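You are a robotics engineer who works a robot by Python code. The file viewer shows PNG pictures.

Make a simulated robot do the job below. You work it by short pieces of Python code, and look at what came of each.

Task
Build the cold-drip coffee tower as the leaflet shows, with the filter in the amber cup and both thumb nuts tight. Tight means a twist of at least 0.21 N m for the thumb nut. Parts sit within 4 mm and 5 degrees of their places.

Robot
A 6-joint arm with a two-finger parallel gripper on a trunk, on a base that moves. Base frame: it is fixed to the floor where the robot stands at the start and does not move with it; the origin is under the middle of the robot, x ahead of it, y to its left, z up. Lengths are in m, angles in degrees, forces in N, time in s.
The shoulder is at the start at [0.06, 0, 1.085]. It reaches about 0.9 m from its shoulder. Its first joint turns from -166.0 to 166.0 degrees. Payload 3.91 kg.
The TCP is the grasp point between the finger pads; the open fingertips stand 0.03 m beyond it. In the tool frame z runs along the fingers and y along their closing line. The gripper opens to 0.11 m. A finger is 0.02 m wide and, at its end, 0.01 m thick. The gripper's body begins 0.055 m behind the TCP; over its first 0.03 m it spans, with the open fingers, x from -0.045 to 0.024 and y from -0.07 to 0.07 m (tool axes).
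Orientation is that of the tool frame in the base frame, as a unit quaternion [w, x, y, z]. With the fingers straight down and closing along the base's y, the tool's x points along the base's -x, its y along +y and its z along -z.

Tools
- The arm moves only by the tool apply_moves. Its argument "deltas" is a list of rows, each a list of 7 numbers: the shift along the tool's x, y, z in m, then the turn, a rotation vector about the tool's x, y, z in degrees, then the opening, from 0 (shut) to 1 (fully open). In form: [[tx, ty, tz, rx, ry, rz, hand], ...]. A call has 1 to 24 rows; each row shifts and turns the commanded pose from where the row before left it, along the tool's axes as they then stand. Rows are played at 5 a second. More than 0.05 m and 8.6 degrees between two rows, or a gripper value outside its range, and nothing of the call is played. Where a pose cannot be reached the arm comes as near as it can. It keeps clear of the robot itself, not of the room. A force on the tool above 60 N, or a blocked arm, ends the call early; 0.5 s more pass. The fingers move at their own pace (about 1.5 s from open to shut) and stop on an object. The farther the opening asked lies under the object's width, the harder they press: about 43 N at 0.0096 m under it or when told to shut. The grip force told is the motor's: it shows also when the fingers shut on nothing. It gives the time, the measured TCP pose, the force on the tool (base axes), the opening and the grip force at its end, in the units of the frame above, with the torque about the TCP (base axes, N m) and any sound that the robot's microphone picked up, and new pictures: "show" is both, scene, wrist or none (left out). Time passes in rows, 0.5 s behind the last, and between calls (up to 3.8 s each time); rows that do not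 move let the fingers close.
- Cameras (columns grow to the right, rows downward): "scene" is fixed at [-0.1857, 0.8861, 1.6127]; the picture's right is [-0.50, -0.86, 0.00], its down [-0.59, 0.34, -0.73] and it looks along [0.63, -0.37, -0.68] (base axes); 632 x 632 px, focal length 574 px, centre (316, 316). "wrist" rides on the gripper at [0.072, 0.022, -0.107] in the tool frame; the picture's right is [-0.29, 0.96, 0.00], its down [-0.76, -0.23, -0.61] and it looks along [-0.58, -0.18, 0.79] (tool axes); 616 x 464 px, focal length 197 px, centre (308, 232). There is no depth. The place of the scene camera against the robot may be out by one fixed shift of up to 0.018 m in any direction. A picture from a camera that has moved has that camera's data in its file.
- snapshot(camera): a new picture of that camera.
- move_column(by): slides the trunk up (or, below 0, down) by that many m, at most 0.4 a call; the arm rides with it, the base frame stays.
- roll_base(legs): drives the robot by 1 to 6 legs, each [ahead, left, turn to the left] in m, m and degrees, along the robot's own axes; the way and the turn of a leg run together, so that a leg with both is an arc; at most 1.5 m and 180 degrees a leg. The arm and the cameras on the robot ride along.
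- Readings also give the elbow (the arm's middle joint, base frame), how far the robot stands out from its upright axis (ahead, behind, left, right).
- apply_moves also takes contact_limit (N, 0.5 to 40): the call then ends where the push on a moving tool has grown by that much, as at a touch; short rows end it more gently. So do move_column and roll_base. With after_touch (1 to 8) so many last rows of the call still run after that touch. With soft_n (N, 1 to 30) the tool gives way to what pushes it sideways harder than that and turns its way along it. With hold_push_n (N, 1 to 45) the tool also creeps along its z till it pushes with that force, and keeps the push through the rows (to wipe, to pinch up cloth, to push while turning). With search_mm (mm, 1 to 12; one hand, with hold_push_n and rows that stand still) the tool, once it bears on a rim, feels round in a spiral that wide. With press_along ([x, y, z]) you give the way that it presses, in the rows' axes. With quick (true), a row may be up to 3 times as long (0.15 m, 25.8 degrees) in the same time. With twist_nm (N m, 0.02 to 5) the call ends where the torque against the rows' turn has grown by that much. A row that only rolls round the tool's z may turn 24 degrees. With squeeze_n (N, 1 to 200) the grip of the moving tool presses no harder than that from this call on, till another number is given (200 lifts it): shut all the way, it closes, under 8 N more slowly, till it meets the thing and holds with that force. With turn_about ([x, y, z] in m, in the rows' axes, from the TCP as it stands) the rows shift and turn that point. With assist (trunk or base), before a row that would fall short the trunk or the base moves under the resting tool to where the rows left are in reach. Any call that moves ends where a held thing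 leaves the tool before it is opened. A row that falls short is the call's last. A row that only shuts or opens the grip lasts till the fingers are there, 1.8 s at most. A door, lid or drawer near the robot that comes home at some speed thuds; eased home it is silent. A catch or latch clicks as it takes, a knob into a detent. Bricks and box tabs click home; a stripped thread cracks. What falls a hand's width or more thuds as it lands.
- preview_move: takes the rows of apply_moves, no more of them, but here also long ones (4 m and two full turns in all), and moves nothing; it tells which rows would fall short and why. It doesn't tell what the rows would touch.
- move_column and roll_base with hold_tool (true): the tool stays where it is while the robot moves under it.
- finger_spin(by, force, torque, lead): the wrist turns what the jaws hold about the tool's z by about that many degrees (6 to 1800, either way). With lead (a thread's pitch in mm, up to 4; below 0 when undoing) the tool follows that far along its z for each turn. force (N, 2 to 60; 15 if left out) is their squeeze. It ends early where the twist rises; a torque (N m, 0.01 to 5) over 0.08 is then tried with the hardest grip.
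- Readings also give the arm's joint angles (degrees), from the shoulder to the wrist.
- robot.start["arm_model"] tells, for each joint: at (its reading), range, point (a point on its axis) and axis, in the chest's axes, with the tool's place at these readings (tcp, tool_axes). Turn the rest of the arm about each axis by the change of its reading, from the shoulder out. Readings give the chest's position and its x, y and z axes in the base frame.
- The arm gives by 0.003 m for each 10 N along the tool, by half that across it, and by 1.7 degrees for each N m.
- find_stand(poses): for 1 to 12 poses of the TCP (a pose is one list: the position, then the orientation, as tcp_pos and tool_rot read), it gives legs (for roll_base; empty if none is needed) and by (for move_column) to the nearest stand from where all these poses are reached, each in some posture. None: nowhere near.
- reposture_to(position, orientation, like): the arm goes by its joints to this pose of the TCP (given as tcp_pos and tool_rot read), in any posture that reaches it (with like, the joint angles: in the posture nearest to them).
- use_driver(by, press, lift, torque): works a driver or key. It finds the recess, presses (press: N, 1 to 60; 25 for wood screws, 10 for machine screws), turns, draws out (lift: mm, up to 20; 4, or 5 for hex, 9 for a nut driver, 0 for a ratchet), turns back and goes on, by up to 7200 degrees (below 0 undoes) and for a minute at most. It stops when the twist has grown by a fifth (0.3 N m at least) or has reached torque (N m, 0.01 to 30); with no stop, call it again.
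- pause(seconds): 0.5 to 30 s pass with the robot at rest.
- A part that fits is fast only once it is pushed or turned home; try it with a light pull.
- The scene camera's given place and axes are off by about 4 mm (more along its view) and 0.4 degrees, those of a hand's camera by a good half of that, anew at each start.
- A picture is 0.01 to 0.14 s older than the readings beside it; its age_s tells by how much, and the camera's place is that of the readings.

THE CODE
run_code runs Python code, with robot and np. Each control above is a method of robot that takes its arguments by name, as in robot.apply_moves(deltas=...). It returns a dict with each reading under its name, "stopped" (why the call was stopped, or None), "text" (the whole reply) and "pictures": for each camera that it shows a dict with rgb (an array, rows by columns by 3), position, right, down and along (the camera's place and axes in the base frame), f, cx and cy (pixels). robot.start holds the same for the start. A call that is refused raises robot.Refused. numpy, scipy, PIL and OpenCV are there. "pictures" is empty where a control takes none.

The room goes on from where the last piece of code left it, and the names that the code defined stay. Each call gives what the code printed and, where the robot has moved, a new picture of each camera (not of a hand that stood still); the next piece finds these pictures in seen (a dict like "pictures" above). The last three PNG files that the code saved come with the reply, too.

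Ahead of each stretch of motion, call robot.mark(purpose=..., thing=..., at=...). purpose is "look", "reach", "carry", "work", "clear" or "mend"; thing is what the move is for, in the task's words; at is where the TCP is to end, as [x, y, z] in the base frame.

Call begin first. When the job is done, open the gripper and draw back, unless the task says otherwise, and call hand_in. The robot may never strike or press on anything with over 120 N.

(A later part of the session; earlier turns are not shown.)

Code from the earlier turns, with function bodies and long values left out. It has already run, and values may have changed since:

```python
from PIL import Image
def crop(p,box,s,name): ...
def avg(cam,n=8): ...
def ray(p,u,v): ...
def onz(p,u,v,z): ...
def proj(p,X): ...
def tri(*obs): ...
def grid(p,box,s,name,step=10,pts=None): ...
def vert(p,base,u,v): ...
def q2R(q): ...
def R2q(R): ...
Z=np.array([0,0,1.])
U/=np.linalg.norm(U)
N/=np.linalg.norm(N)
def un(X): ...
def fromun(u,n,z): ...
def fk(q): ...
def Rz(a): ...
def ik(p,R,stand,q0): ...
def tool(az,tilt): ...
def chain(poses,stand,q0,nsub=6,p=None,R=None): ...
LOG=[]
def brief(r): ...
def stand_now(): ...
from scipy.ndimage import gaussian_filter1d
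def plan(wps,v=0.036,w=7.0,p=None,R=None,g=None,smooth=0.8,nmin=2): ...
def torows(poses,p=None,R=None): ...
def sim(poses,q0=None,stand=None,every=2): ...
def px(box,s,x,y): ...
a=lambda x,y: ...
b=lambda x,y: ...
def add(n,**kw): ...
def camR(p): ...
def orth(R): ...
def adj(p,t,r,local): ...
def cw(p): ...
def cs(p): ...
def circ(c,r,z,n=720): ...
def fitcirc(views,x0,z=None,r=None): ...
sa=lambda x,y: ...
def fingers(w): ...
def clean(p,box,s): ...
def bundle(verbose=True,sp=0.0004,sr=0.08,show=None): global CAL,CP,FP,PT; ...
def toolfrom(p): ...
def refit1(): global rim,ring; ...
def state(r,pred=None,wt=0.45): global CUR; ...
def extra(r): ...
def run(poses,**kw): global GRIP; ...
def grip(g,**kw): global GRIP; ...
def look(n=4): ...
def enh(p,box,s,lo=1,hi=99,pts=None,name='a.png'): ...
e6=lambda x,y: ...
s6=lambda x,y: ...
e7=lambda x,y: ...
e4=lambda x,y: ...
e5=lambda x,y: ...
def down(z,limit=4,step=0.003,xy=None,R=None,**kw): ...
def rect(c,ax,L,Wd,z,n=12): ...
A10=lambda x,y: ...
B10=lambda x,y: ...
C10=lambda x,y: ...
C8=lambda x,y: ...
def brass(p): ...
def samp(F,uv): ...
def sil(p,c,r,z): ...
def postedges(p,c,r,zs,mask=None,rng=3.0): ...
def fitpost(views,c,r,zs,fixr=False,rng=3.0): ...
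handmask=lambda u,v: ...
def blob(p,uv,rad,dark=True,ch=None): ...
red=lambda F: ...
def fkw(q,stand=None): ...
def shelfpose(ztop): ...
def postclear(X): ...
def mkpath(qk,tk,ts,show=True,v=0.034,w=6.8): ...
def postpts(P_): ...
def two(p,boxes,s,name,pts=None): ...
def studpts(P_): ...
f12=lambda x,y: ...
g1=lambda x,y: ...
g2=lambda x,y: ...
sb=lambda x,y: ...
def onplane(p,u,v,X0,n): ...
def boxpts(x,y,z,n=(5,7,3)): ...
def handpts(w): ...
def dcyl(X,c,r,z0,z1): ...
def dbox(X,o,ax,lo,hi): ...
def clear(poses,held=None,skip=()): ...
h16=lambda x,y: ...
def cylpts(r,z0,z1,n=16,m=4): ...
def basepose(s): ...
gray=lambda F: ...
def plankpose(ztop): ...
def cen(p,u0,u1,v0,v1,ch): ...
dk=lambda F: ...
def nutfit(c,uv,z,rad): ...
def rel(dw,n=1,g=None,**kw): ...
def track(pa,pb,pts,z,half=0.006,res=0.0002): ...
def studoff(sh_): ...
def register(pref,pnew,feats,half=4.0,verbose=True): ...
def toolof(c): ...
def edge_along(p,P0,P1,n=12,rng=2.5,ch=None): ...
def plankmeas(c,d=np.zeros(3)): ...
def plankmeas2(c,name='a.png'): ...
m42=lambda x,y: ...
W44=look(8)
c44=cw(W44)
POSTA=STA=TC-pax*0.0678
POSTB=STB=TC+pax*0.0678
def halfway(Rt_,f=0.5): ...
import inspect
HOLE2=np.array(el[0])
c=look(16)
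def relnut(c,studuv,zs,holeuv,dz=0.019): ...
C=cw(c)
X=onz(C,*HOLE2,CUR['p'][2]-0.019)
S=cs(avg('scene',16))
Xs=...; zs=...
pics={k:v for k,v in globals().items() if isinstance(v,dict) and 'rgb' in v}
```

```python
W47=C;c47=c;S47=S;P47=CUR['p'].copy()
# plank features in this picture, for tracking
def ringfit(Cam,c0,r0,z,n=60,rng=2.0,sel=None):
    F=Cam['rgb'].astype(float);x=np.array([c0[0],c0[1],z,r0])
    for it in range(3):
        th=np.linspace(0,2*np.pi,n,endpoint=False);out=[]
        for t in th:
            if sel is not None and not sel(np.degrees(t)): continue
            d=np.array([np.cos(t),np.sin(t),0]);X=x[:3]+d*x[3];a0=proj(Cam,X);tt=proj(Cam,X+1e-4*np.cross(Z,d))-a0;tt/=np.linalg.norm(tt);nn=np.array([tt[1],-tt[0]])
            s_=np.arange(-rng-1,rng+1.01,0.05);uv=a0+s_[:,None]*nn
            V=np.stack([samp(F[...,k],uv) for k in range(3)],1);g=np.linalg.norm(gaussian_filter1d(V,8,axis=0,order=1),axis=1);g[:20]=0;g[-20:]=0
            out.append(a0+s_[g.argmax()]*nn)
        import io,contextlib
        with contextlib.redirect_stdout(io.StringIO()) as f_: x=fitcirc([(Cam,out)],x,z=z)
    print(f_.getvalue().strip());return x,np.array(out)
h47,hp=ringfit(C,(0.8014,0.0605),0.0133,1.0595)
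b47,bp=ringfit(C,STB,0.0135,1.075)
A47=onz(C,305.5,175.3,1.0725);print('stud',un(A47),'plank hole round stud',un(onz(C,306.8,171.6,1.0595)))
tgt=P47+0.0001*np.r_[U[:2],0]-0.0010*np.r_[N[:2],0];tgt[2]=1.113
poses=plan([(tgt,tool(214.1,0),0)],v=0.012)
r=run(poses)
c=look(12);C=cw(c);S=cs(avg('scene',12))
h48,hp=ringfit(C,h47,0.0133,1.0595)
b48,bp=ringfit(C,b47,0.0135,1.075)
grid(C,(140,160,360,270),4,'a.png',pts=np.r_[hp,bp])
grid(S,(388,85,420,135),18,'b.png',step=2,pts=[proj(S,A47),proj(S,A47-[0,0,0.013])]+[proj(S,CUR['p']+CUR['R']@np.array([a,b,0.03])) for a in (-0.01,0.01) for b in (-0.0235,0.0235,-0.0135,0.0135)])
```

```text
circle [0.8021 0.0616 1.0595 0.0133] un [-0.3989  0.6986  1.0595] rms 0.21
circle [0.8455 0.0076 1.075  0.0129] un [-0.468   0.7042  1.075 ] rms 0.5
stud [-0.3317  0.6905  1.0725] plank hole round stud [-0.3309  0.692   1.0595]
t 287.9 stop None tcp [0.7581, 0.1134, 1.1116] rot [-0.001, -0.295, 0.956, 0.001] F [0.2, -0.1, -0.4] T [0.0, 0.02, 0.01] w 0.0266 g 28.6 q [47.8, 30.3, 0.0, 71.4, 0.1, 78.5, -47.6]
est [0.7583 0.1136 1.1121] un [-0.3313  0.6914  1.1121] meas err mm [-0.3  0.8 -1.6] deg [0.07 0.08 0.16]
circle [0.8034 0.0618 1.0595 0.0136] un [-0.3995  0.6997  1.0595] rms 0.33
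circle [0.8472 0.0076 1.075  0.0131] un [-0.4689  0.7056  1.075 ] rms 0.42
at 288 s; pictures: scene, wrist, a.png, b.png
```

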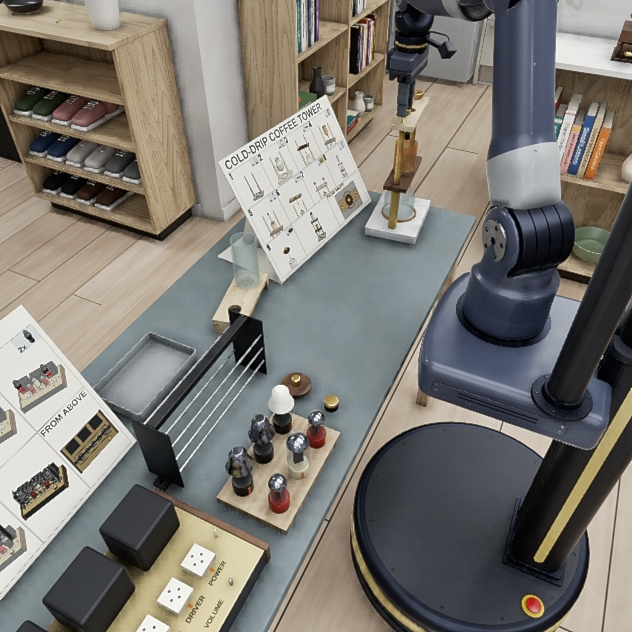

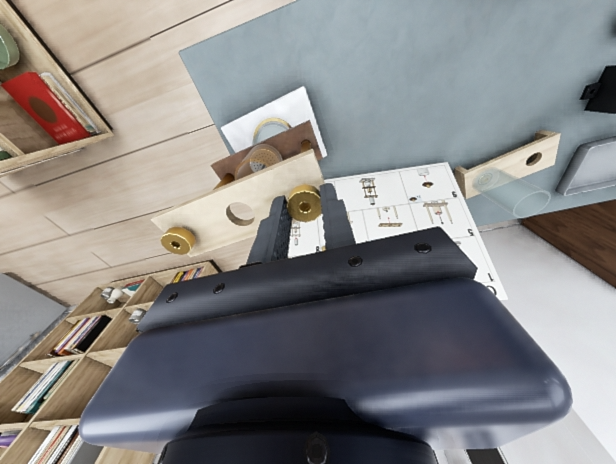

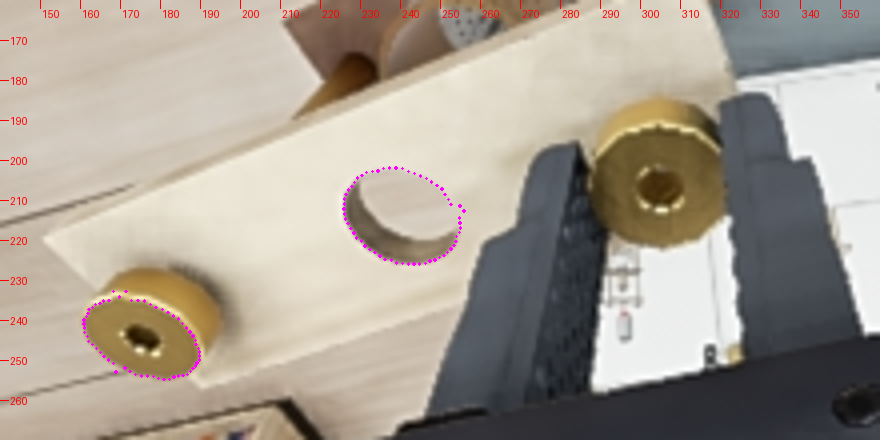

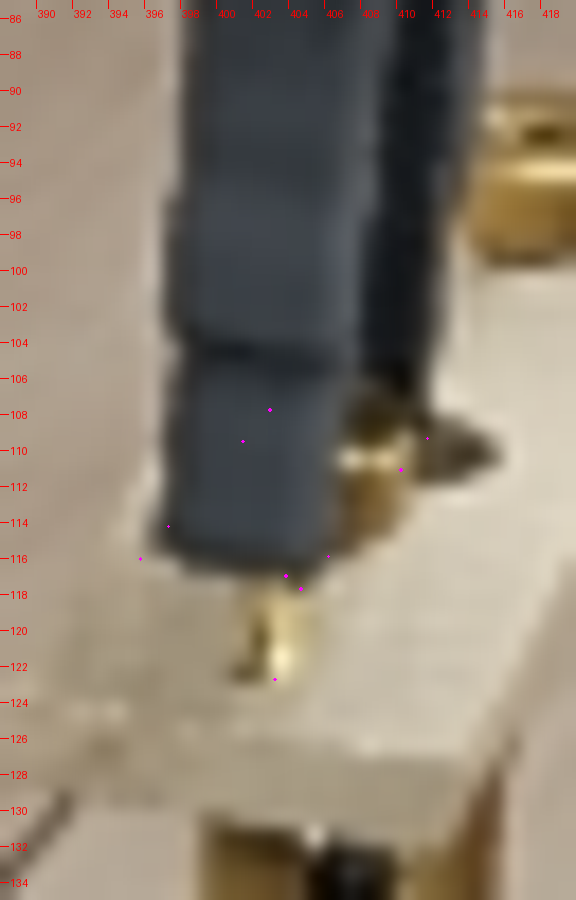

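```python
W48=C;c48=c;S48=S;P48=CUR['p'].copy()
xy=P48-0.0005*np.r_[U[:2],0]+0.0007*np.r_[N[:2],0]
r=down(1.0985,limit=4,step=0.0015,xy=xy)
c=look(12);C=cw(c);S=cs(avg('scene',12))
h49,hp=ringfit(C,h48,0.0133,1.0595)
b49,bp=ringfit(C,b48,0.0135,1.075)
grid(C,(140,160,360,270),4,'a.png')
grid(S,(388,85,420,135),18,'b.png',step=2)
```

```text
t 290.3 stop stopped in row 10: the force on the tool changed by as much as was asked; the commanded pose now lies on the row's line, as far along as the tool got tcp [0.7588, 0.1124, 1.1007] rot [-0.002, -0.296, 0.955, 0.001] F [-2.1, 0.0, -1.0] T [-0.03, 0.07, -0.01] w 0.0266 g 27.8 q [47.7, 30.9, 0.0, 72.3, 0.0, 77.0, -47.6]
  > stopped in row 10: the force on the tool changed by as much as was asked; the commanded pose now lies on the row's line, as far along as the tool got
est [0.7592 0.1134 1.101 ] un [-0.332   0.6921  1.101 ] meas err mm [ 0.1 -0.2  2.5] deg [0.   0.15 0.19]
circle [0.8033 0.062  1.0595 0.0135] un [-0.3992  0.6999  1.0595] rms 0.2
circle [0.8469 0.0081 1.075  0.013 ] un [-0.4683  0.7057  1.075 ] rms 0.39
at 290 s; pictures: scene, wrist, a.png, b.png
```

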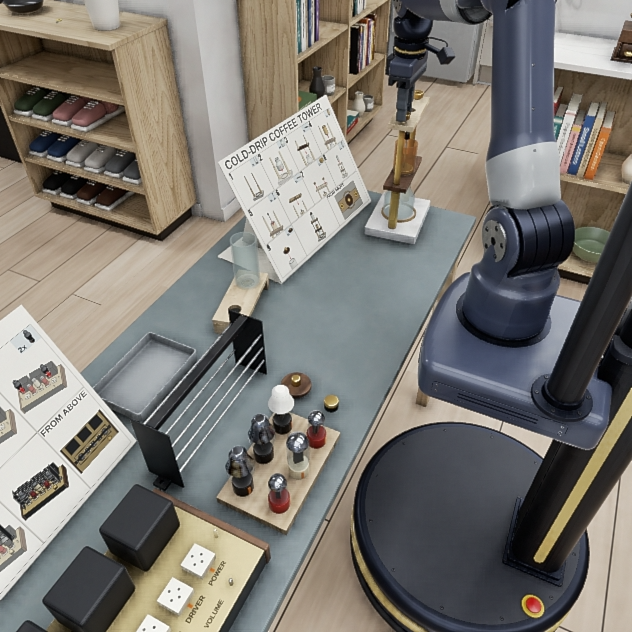

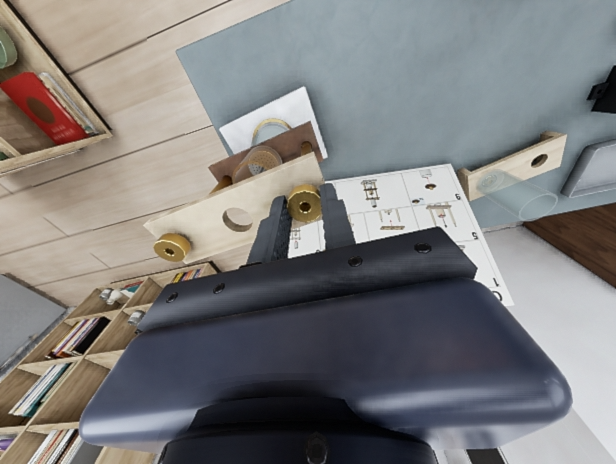

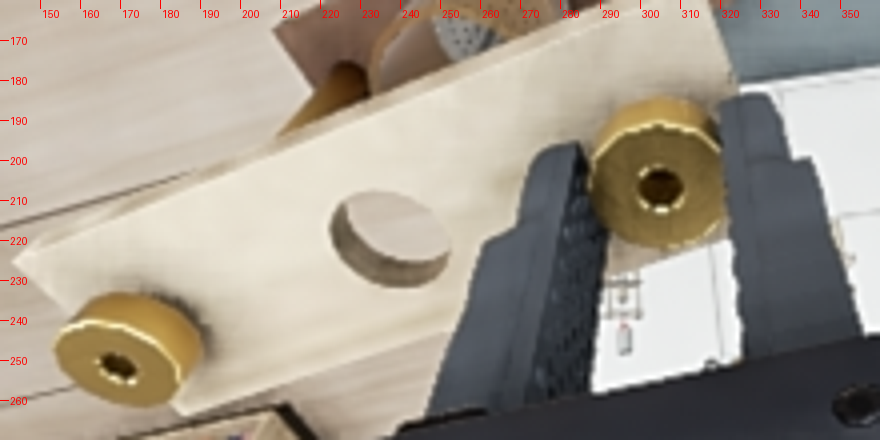

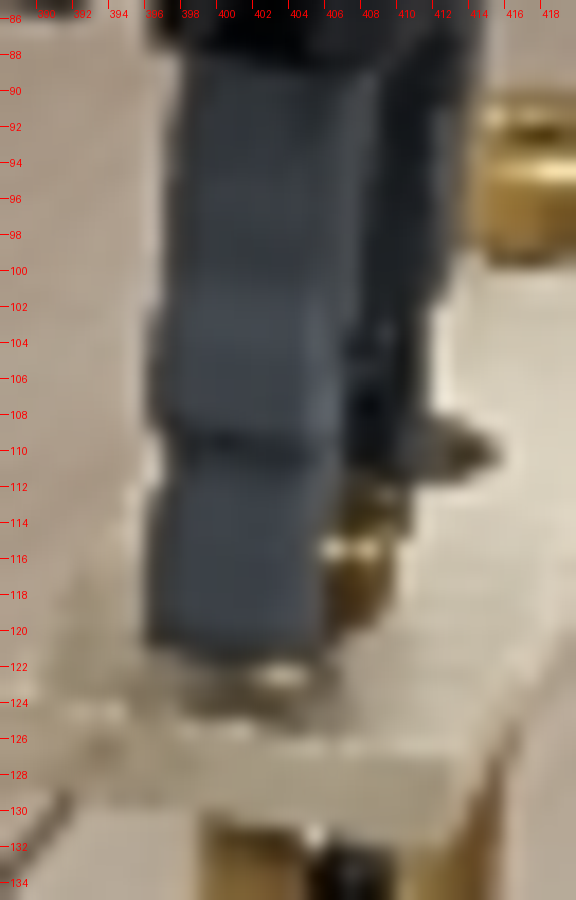

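```python
robot.mark(purpose='work',thing='second thumb nut',at=[float(CUR['p'][0]),float(CUR['p'][1]),1.095])
r=robot.finger_spin(by=1800,force=15,torque=0.32,lead=1.25);brief(r);extra(r);state(r);print(un(CUR['p']))
c=look(12);C=cw(c);S=cs(avg('scene',12))
grid(C,(140,130,400,290),3.5,'a.png')
grid(S,(380,80,435,140),14,'b.png',step=5)
```

```text
t 350.7 stop None tcp [0.758, 0.1124, 1.0981] rot [-0.003, 0.994, 0.112, 0.003] F [0.8, -0.9, 0.0] T [0.02, 0.01, 0.04] w 0.0418 g 0.0 q [48.0, 30.8, 0.0, 73.2, 0.5, 75.8, 153.5]
  > mean force: [0.26, -0.13, -0.1]
  > fingers rolled: 1100.0
  > strokes: 7
[-0.332   0.6905  1.0975]
at 351 s; pictures: scene, wrist, a.png, b.png
```

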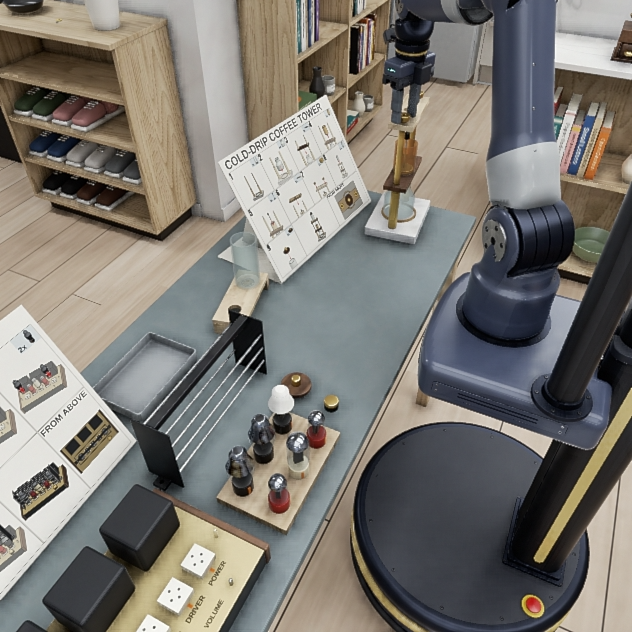

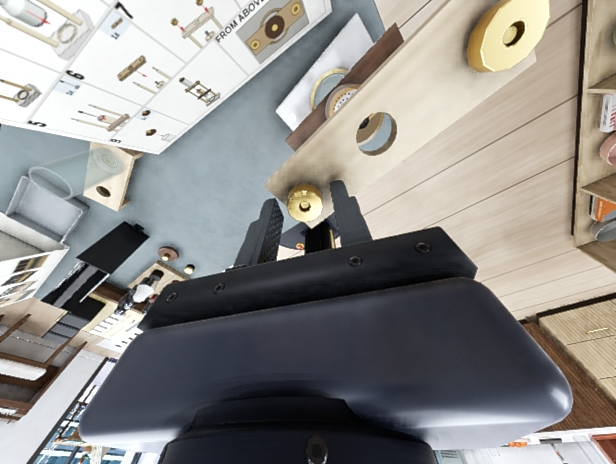

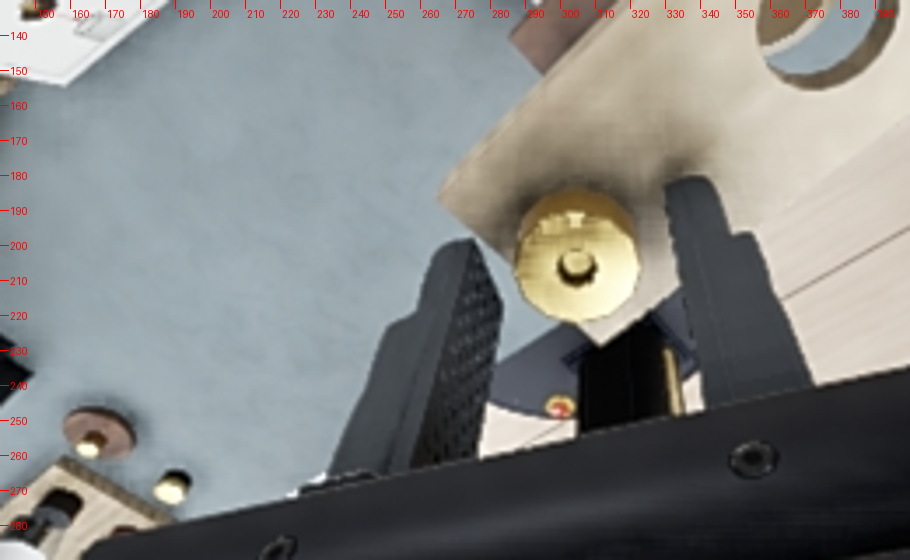

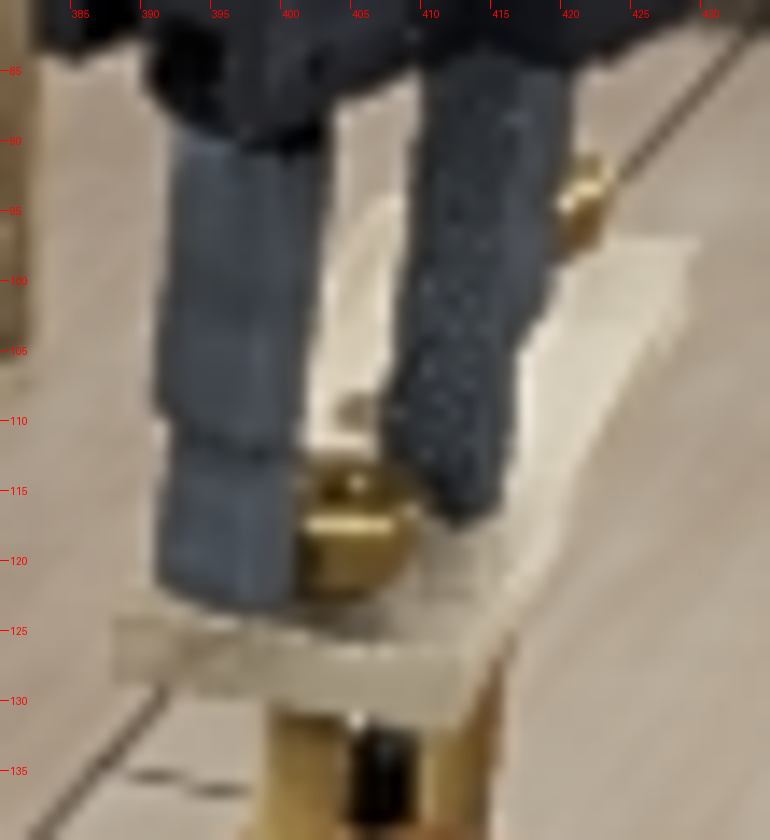

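```python
W50=C;S50=S
r=robot.finger_spin(by=1800,force=15,torque=0.32,lead=1.25);brief(r);extra(r);state(r);print(un(CUR['p']))
c=look(12);C=cw(c);S=cs(avg('scene',12))
grid(C,(140,130,400,290),3.5,'a.png')
grid(S,(360,80,440,250),5,'b.png',step=10)
```

```text
t 396.5 stop the twist at the wrist rose to the torque asked for tcp [0.7592, 0.1129, 1.0965] rot [-0.004, 0.595, 0.804, 0.004] F [-0.4, -0.1, 0.0] T [-0.01, 0.02, -0.05] w 0.0414 g 0.0 q [48.1, 31.0, 0.0, 73.0, 0.7, 76.1, 59.3]
  > mean force: [0.04, -0.27, -0.13]
  > fingers rolled: 436.0
  > strokes: 5
  > stopped: the twist at the wrist rose to the torque asked for
[-0.3327  0.6917  1.0968]
at 397 s; pictures: scene, wrist, a.png, b.png
```

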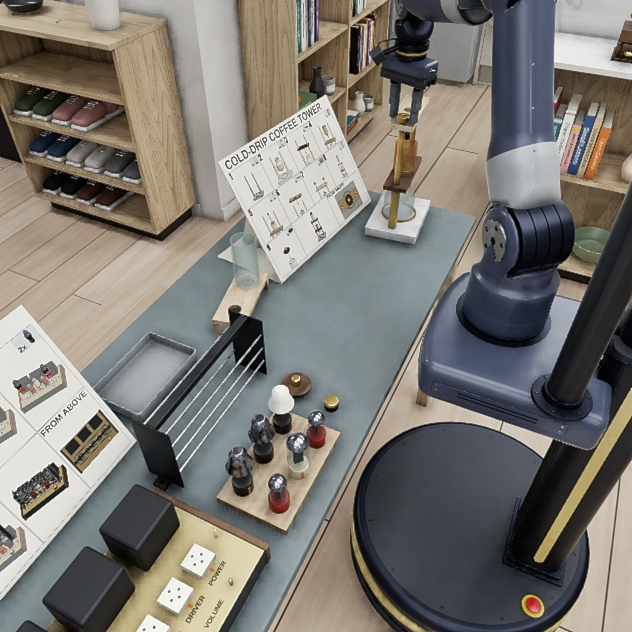

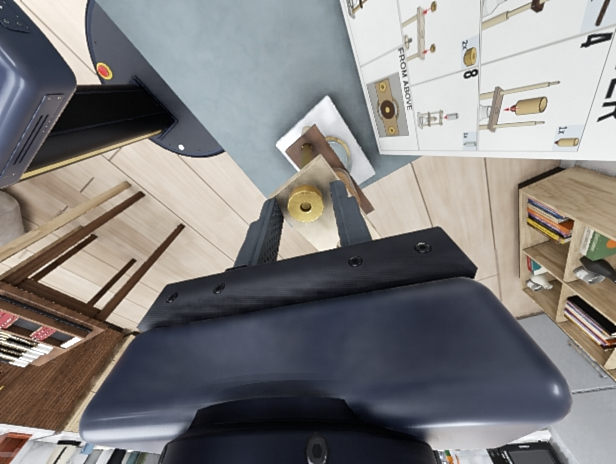

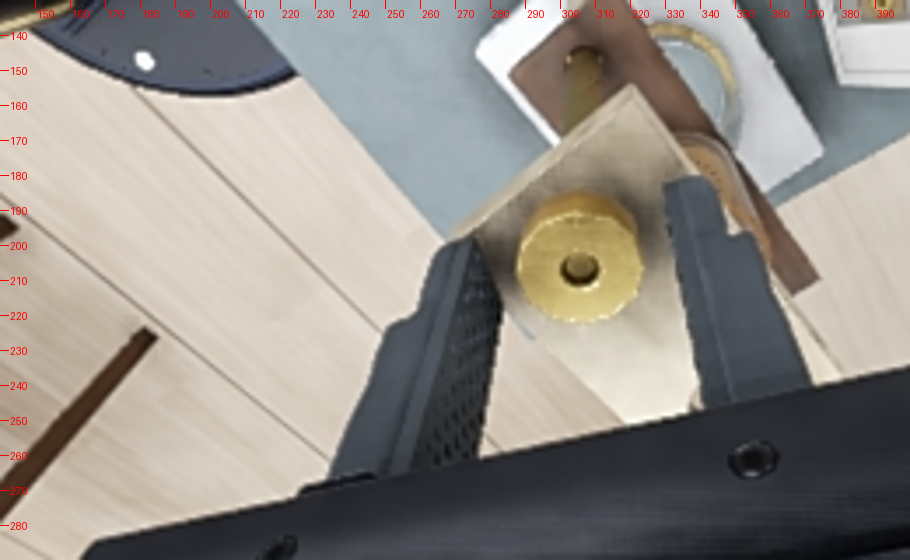

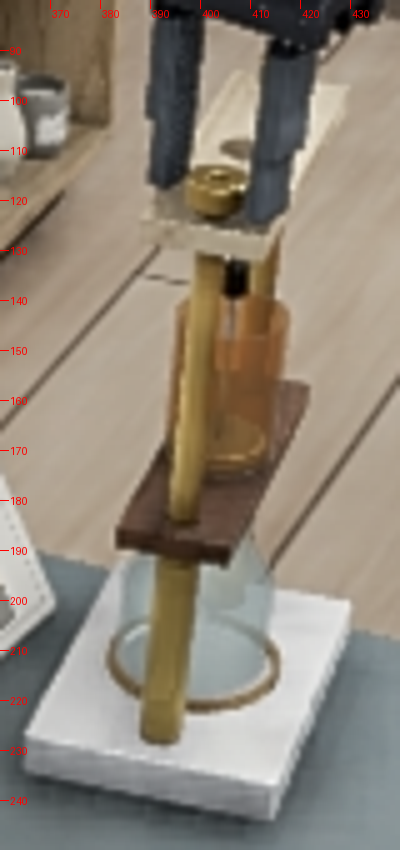

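```python
W51=C;S51=S
def crop(p,box,s): 
    im=Image.fromarray(p['rgb']).crop(box);return im.resize((int(im.width*s),int(im.height*s)),Image.BICUBIC)
def row(ims,name):
    W=sum(i.width for i in ims)+6*len(ims);H=max(i.height for i in ims);o=Image.new('RGB',(W,H),'white');x=0
    for i in ims:o.paste(i,(x,0));x+=i.width+6
    o.save(name)
row([crop(W44,(275,175,335,235),7),crop(W51,(275,175,335,235),7)],'a.png')
d=np.abs(S47['rgb'].astype(int)-S51['rgb'].astype(int)).max(2);D=dict(rgb=np.clip(d*4,0,255).astype(np.uint8)[...,None].repeat(3,2))
row([crop(S47,(355,80,440,250),4),crop(S51,(355,80,440,250),4),crop(D,(355,80,440,250),4)],'b.png')
row([crop(S51,(205,220,285,340),5),crop(W48,(450,120,580,230),4),crop(W51,(400,80,500,160),5)],'c.png')
x,c0=nutfit(C,(305.4,206.5),1.0755,15);print(un(np.r_[x[:2],0]),x[2])
x,c0=nutfit(cw(W44) if False else c44,(305.3,207.3),1.0755,15);print(un(np.r_[x[:2],0]),x[2])
```

```text
nut [0.7595 0.112  0.0135] flat az 17.6 mad 0.17 hole [0.7593 0.1126 1.0755]
[-0.3332  0.6916  0.    ] 0.013519674584684185
nut [0.8447 0.0078 0.0136] flat az 2.7 mad 0.21 hole [0.8447 0.0082 1.0755]
[-0.4673  0.7037  0.    ] 0.013574068237427869
at 397 s; pictures: a.png, b.png, c.png
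```

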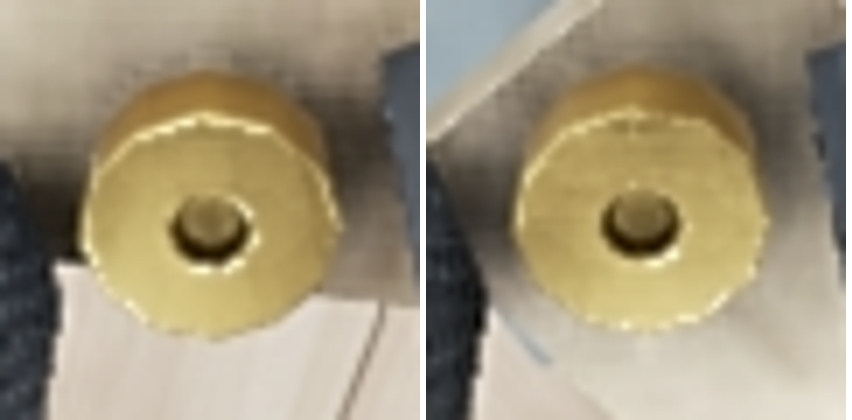

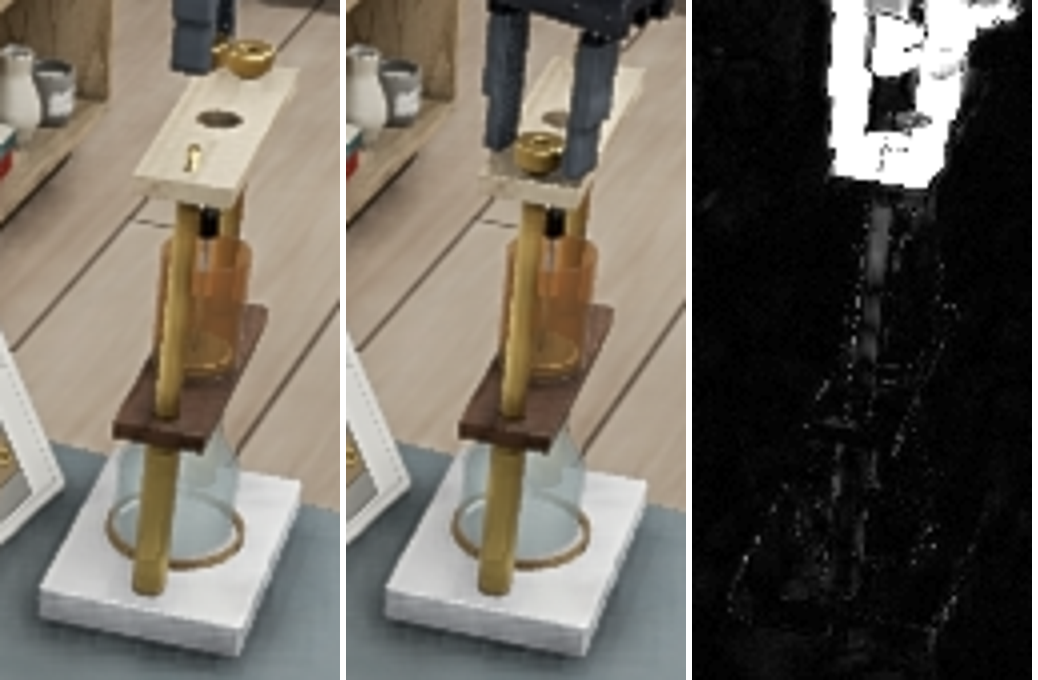

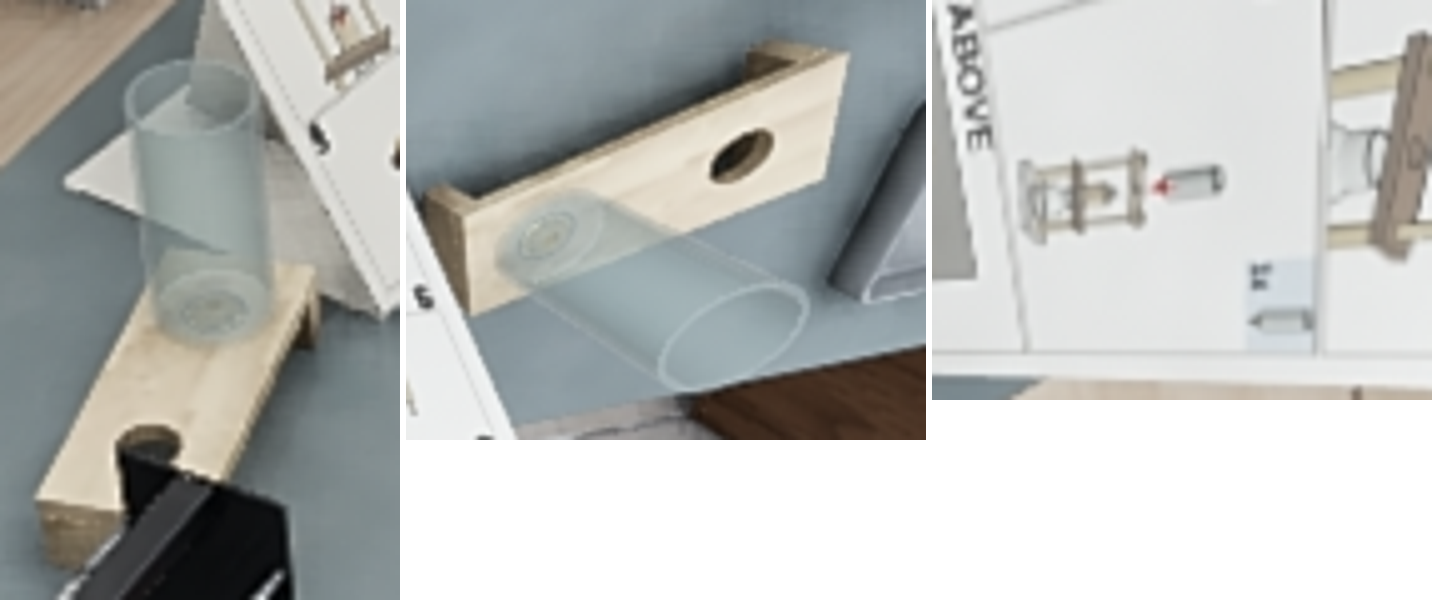

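```python
GRIP=0.0414
G=np.array([0.7315,0.5234,0.0])
for az in (130,150,170,190,214):
    print(az,end=' ');clear([(G+[0,0,z],tool(az,0),0.075) for z in (0.98,0.95,0.924)],skip=('glass',))
p0=CUR['p'].copy();R0=CUR['R']
azg=170
wps=[(p0+[0,0,0.035],R0,0.0414),(fromun(-0.27,0.72,1.145),tool(118,0),0.05),(fromun(-0.06,0.83,1.10),tool(150,0),0.07),(fromun(0.015,0.89,1.02),tool(167,0),0.075),(G+[0,0,0.968],tool(azg,0),0.075)]
poses=plan(wps,v=0.04);print(len(poses));clear(poses);sim(poses)
print(robot.preview_move(deltas=torows(poses)[:24])['text'])
```

```text
130 {'leaflet': (0.042, 2)}
150 {'leaflet': (0.054, 2)}
170 {'leaflet': (0.052, 2)}
190 {'leaflet': (0.037, 2)}
214 {'leaflet': (0.022, 2)}
16
{'postA': (0.016, 0), 'leaflet': (0.07, 15), 'glass': (0.024, 15), 'plank': (0.018, 0)}
0 [-0.331  0.692  1.107] [48. 31.  0. 72.  1. 78. 59.] step 2 
2 [-0.296  0.708  1.137] [43. 27.  0. 71.  0. 82. 58.] step 3 
4 [-0.231  0.741  1.136] [34. 25.  0. 75. -0. 80. 56.] step 5 
6 [-0.166  0.775  1.123] [25. 25.  0. 77. -0. 78. 56.] step 5 
8 [-0.101  0.809  1.108] [16. 27.  0. 76. -0. 76. 55.] step 5 
10 [-0.044  0.844  1.081] [ 8. 32.  0. 74. -0. 74. 53.] step 3 
12 [0.    0.878 1.032] [ 3. 40.  0. 71. -0. 69. 48.] step 4 
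14 [0.021 0.897 0.979] [ 0. 46.  0. 70. -0. 64. 45.] step 3 
15 [0.023 0.899 0.968] [ 0. 48.  0. 70. -0. 63. 44.] step 1 
every row is in reach
at 397 s; pictures: scene, wrist
```

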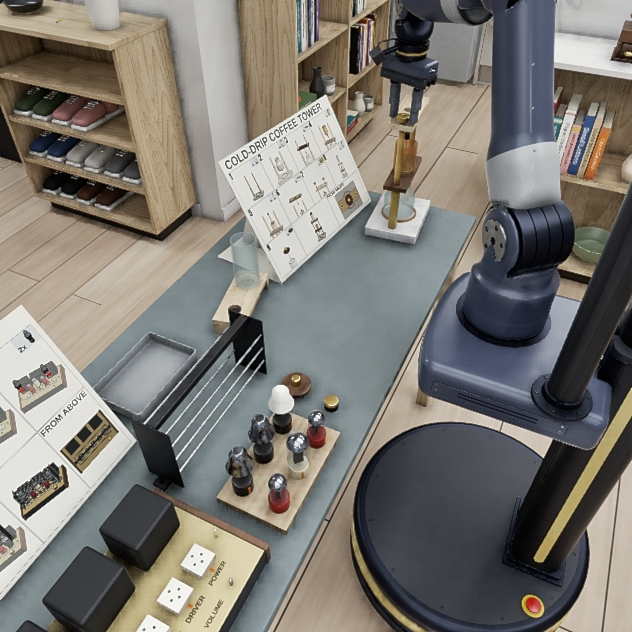

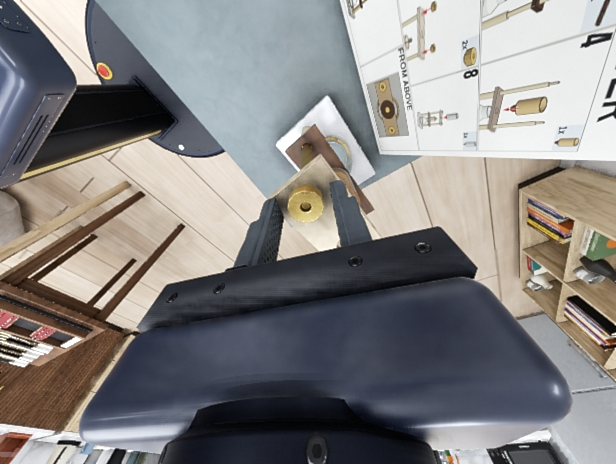

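```python
robot.mark(purpose='reach',thing='clear glass (reservoir)',at=[0.7315,0.5234,0.924])
r=run(poses)
c=look(12);C=cw(c);S=cs(avg('scene',12));W52=C;S52=S
grid(C,(230,90,390,280),5,'a.png',pts=np.r_[proj(C,circ(G,0.027,0.914,90)),proj(C,circ(G,0.027,0.80,60))])
grid(S,(205,180,285,310),6,'b.png',pts=np.r_[proj(S,circ(G,0.027,0.914,30)),proj(S,circ(G,0.027,0.80,30))])
```

```text
t 400.9 stop None tcp [0.7326, 0.5236, 0.9682] rot [0.003, 0.089, 0.996, -0.002] F [0.6, -0.3, -0.4] T [0.0, 0.03, 0.01] w 0.0747 g 0.0 q [0.2, 47.3, 0.0, 69.7, -0.3, 62.9, 44.7]
est [0.7319 0.5237 0.9681] un [0.023  0.8996 0.9681] meas err mm [0.7 0.5 0.2] deg [-0.11 -0.11 -0.09]
at 401 s; pictures: scene, wrist, a.png, b.png
```

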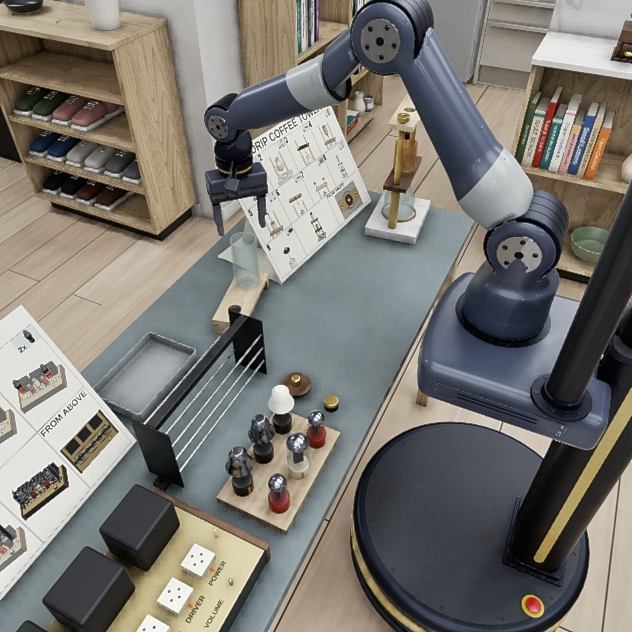

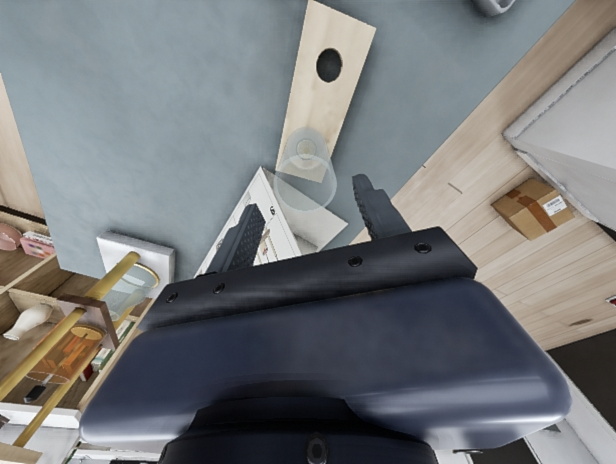

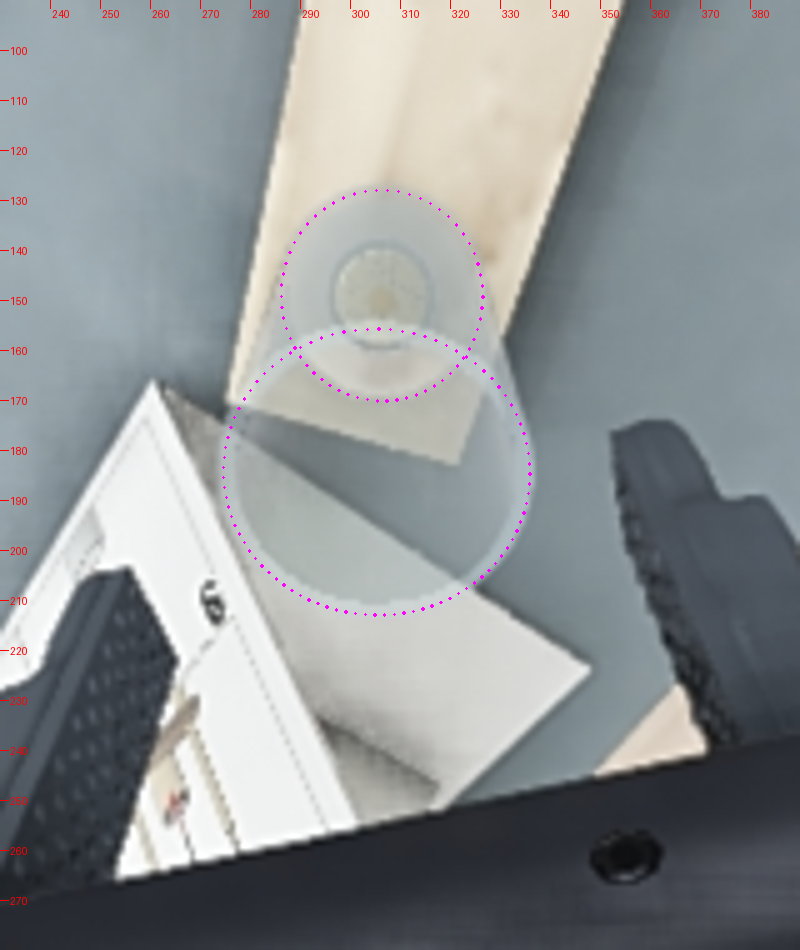

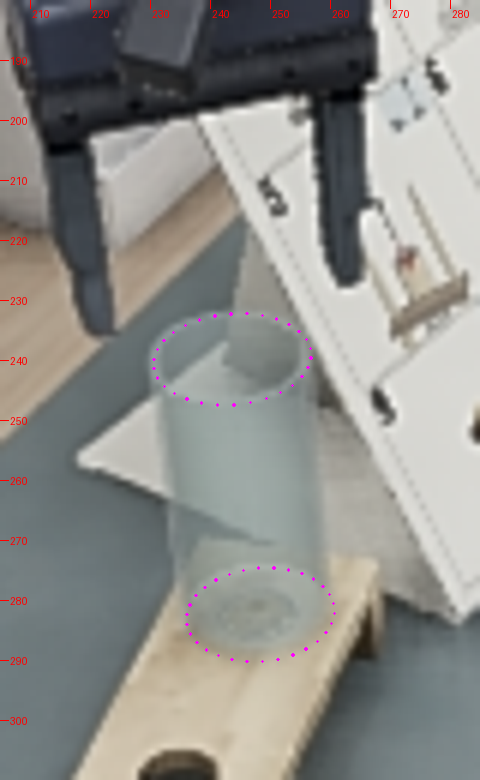

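```python
def rimfit(Cam,c0,r0,z,n=72,dr=0.003):
    """bright ring of a glass rim: outer and middle radius"""
    F=Cam['rgb'].astype(float).mean(2);th=np.linspace(0,2*np.pi,n,endpoint=False);s_=np.arange(r0-dr,r0+dr,0.00005)
    D=np.stack([np.cos(th),np.sin(th),0*th],1);X=np.r_[c0[:2],z]+D[:,None]*s_[None,:,None];V=samp(F,proj(Cam,X))
    g=-gaussian_filter1d(V,16,axis=1,order=2,mode='nearest');g[:,:15]=-9;g[:,-15:]=-9
    return proj(Cam,X[np.arange(n),g.argmax(1)])
pw=rimfit(C,G,0.027,0.914);x=fitcirc([(C,pw)],np.r_[G[:2],0.914,0.027],z=0.914)
ps=rimfit(S,G,0.027,0.914,dr=0.005);x2=fitcirc([(C,pw),(S,ps)],np.r_[G[:2],0.914,0.027])
print('plug top',onz(C,306.2,149,0.803))
G=np.r_[(x[:2]+x2[:2])/2,0];print(G)
tg=G+[0,0,0.915]
poses=plan([(G+[0,0,0.95],tool(azg,0),0.074),(tg,tool(azg,0),0.070)],v=0.016);clear(poses,skip=('glass',))
r=run(poses,contact_limit=8) if False else run(poses)
c=look(8);C=cw(c);W53=C
pw=rimfit(C,G,0.027,0.914);x=fitcirc([(C,pw)],np.r_[G[:2],0.914,0.027],z=0.914)
print('offset in tool mm',CUR['R'].T@(x[:3]-CUR['p'])*1000)
grid(C,(220,100,400,290),5,'a.png',pts=pw)
```

```text
circle [0.7308 0.5239 0.914  0.0265] un [0.0238 0.8988 0.914 ] rms 0.5
circle [0.7299 0.5244 0.9161 0.0262] un [0.0247 0.8984 0.9161] rms 0.64
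plug top [0.729  0.5244 0.803 ]
[0.7303 0.5241 0.    ]
{'leaflet': (0.05, 5)}
t 402.4 stop None tcp [0.7304, 0.5246, 0.9135] rot [-0.001, 0.091, 0.996, 0.0] F [0.8, -0.2, -0.3] T [0.02, -0.02, -0.01] w 0.0693 g 0.0 q [0.3, 52.1, 0.0, 71.5, 0.1, 56.3, 44.5]
est [0.7306 0.5241 0.9145] un [0.0241 0.8989 0.9145] meas err mm [ 0.6 -0.  -0.9] deg [ 0.03  0.05 -0.18]
circle [0.7308 0.5244 0.914  0.0267] un [0.0243 0.8991 0.914 ] rms 1.22
offset in tool mm [-0.0499  0.3321  0.5208]
at 402 s; pictures: scene, wrist, a.png
```

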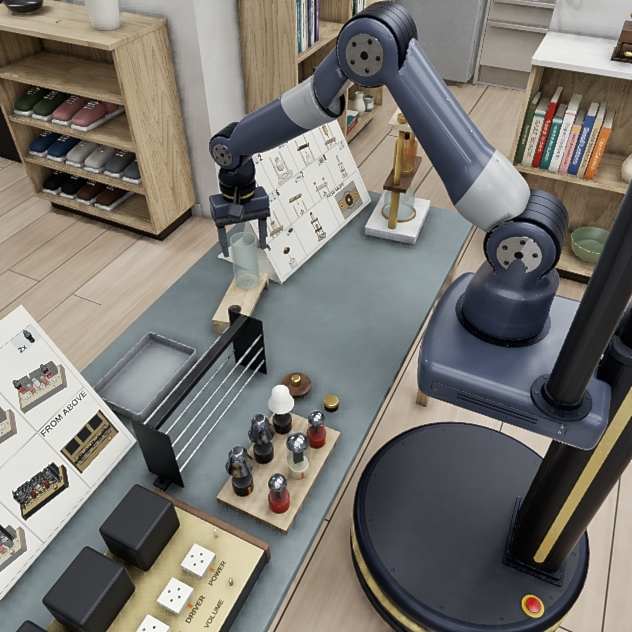

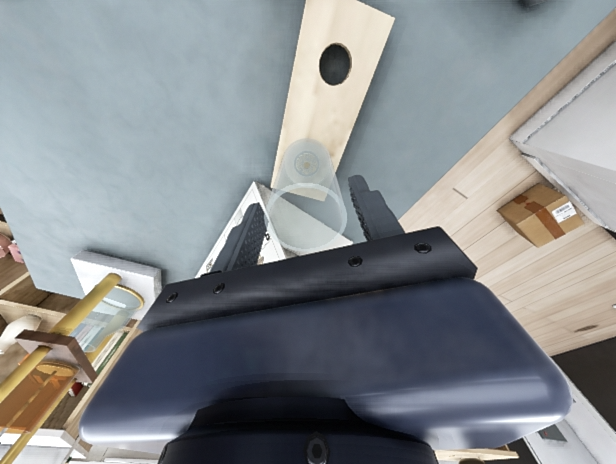

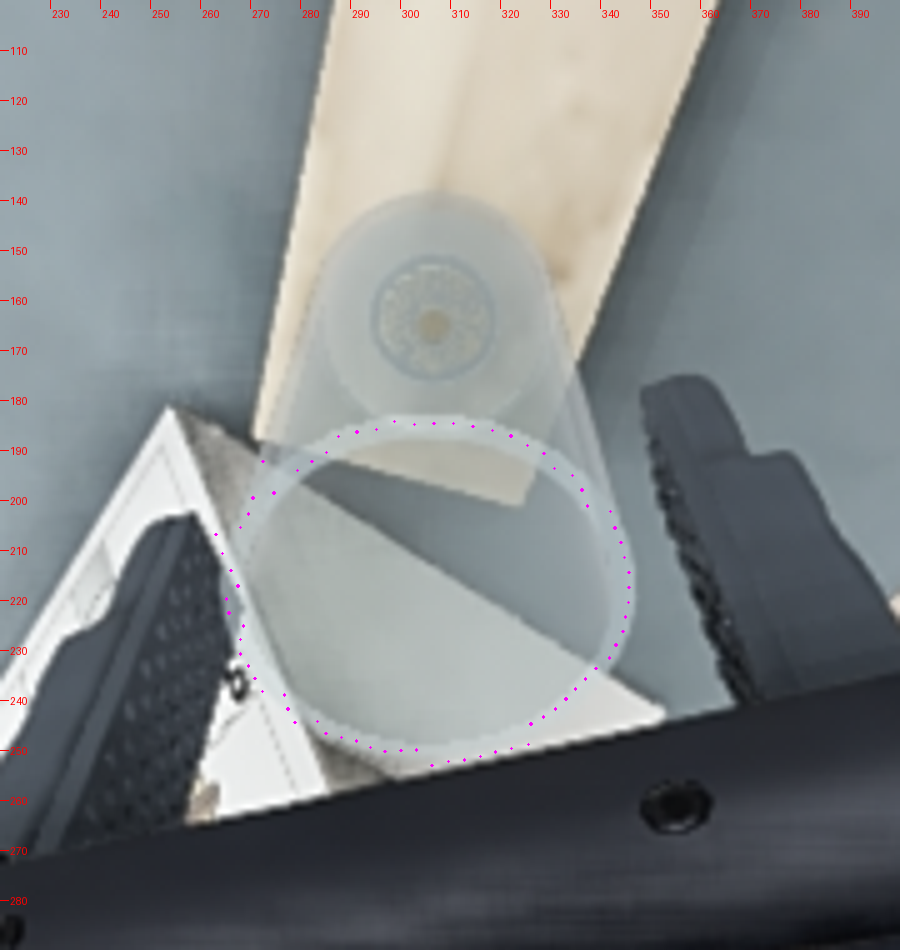

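```python
r=grip(0,squeeze_n=35)
c=look(8);C=cw(c);W54=C
grid(C,(250,120,370,270),6,'a.png')
gH=CUR['p'][2]-0.800;print('TCP over glass bottom',gH)
GP_=np.r_[np.concatenate([circ((0,0),0.028,z,24) for z in np.linspace(0,gH,8)]),np.concatenate([circ((0,0),0.0125,z,12) for z in np.linspace(gH,gH+0.04,5)])]
HM=np.array([0.8021,0.0616,1.0595])
p0=CUR['p'].copy();R0=CUR['R']
hovz=1.0595+gH+0.062
Rt=tool(214.1,0)
wps=[(p0+[0,0,0.085],R0,0),(fromun(0.0,0.86,1.10),tool(174,0),0),(fromun(-0.15,0.76,1.225),tool(190,0),0),(fromun(-0.33,0.70,1.262),tool(210,0),0),(np.r_[HM[:2],hovz+0.012],Rt,0)]
poses=plan(wps,v=0.036);print(len(poses));clear(poses[3:],held=(GP_,0.056),skip=('glass',));sim(poses)
for a,b,g in poses[:6]: print(((a-p0)*1000).round(1))
print(robot.preview_move(deltas=torows(poses)[:24])['text'])
```

```text
t 403.4 stop None tcp [0.7305, 0.5247, 0.9138] rot [0.0, 0.091, 0.996, 0.001] F [0.5, 0.5, 0.1] T [0.02, -0.04, 0.01] w 0.0554 g 33.8 q [0.3, 52.1, 0.0, 71.5, 0.1, 56.3, 44.5]
  > mean force: [-0.04, 0.09, -0.13]
est [0.7308 0.5242 0.9145]
TCP over glass bottom 0.11447692153600242
21
{'postA': (0.03, 14), 'postB': (0.055, 17), 'leaflet': (0.05, 0), 'plank': (0.035, 17), 'nutB': (0.045, 17), 'rack': (0.065, 0)}
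0 [0.024 0.899 0.926] [-0. 51.  0. 71.  0. 58. 45.] step 1 
2 [0.023 0.897 0.985] [ 0. 46.  0. 70.  0. 65. 44.] step 4 
4 [0.011 0.878 1.052] [ 1. 38.  0. 70.  0. 72. 41.] step 4 
6 [-0.015  0.851  1.109] [ 4. 31.  0. 70. -0. 78. 34.] step 4 
8 [-0.062  0.819  1.151] [11. 26.  0. 71. -0. 83. 23.] step 6 
10 [-0.111  0.786  1.192] [18. 21.  0. 70. -0. 89. 11.] step 6 
12 [-0.164  0.757  1.225] [26. 20.  0. 66. -0. 94. -3.] step 7 
14 [-0.229  0.734  1.241] [ 34.  22.   0.  61.  -0.  97. -19.] step 8 
16 [-0.296  0.712  1.254] [ 43.  26.   0.  53.  -0. 101. -34.] step 8 
18 [-0.363  0.7    1.255] [ 49.  33.   0.  42.  -0. 104. -47.] step 6 
20 [-0.399  0.699  1.248] [ 52.  39.   0.  35.  -0. 106. -52.] step 2 
[-0.  -0.  11.4]
[-0.1 -0.2 37.1]
[-1.  -2.2 70.9]
[ -4.4  -9.7 104.8]
[ -9.9 -22.1 137.5]
[-15.1 -37.5 168.5]
every row is in reach
at 403 s; pictures: scene, wrist, a.png
```

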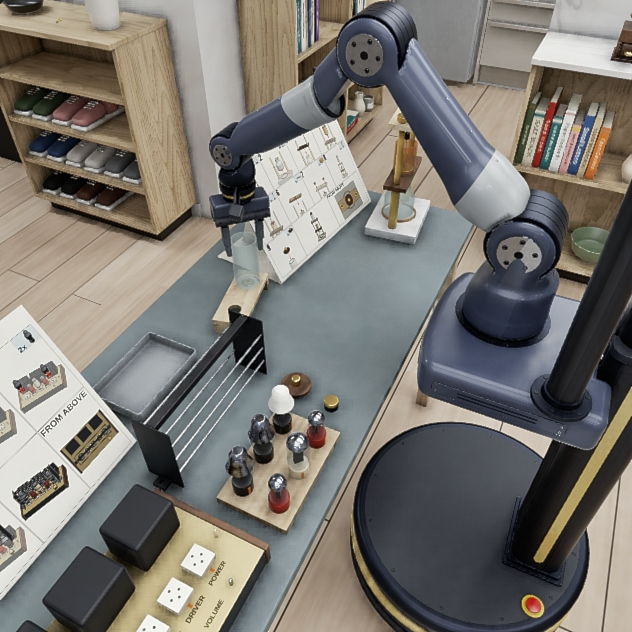

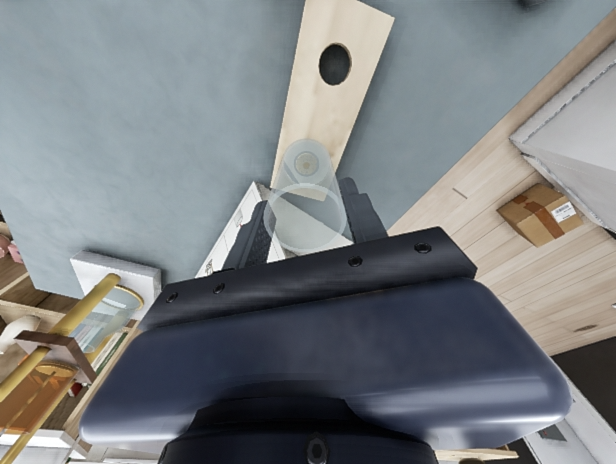

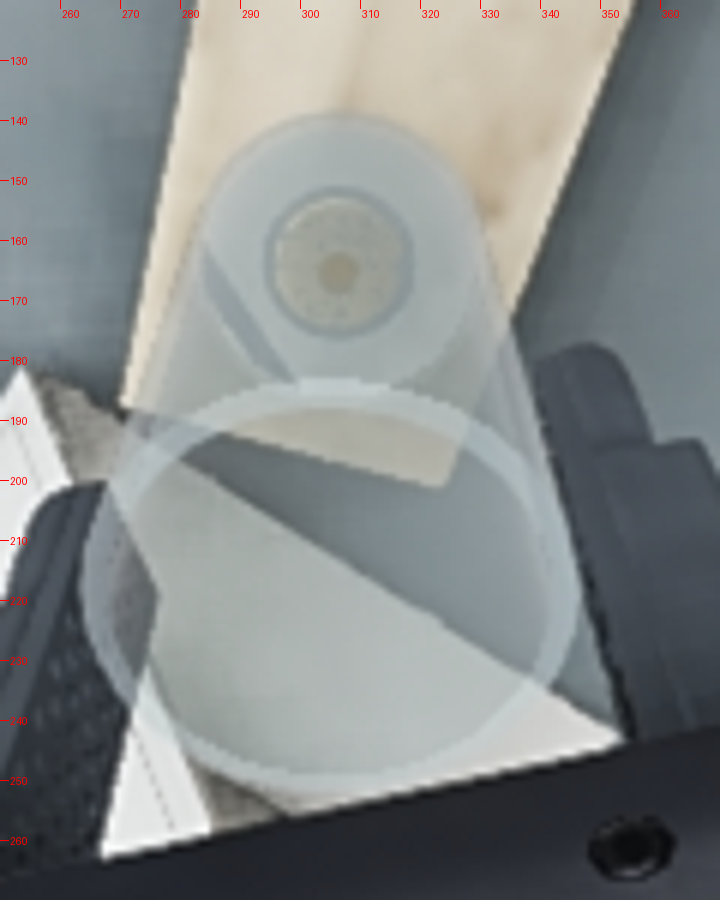

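```python
robot.mark(purpose='carry',thing='clear glass (reservoir)',at=[0.8021,0.0616,1.174])
p0=CUR['p'].copy();R0=CUR['R']
r=run([(p0+[0,0,dz],R0,0) for dz in (0.004,0.009,0.014,0.019,0.024,0.029,0.034,0.039,0.044,0.05,0.056)],contact_limit=8)
c=look(8);C=cw(c);W55=C;S=cs(avg('scene',12));S55=S
grid(C,(250,120,370,270),6,'a.png')
zb=CUR['p'][2]-gH
grid(S,(220,200,275,300),9,'b.png',pts=[proj(S,np.r_[CUR['p'][:2],zb-k]) for k in (0,0.01,0.02,0.03,0.04)])
```

```text
t 406.1 stop None tcp [0.7303, 0.5236, 0.9711] rot [0.0, 0.091, 0.996, 0.001] F [-1.1, 0.0, -2.7] T [0.02, -0.03, 0.02] w 0.0554 g 34.3 q [0.3, 47.0, 0.0, 70.0, 0.1, 62.9, 44.5]
est [0.731  0.5238 0.9706] un [0.0237 0.899  0.9706] meas err mm [ 0.2 -0.6  0.2] deg [ 0.01 -0.01 -0.02]
at 406 s; pictures: scene, wrist, a.png, b.png
```

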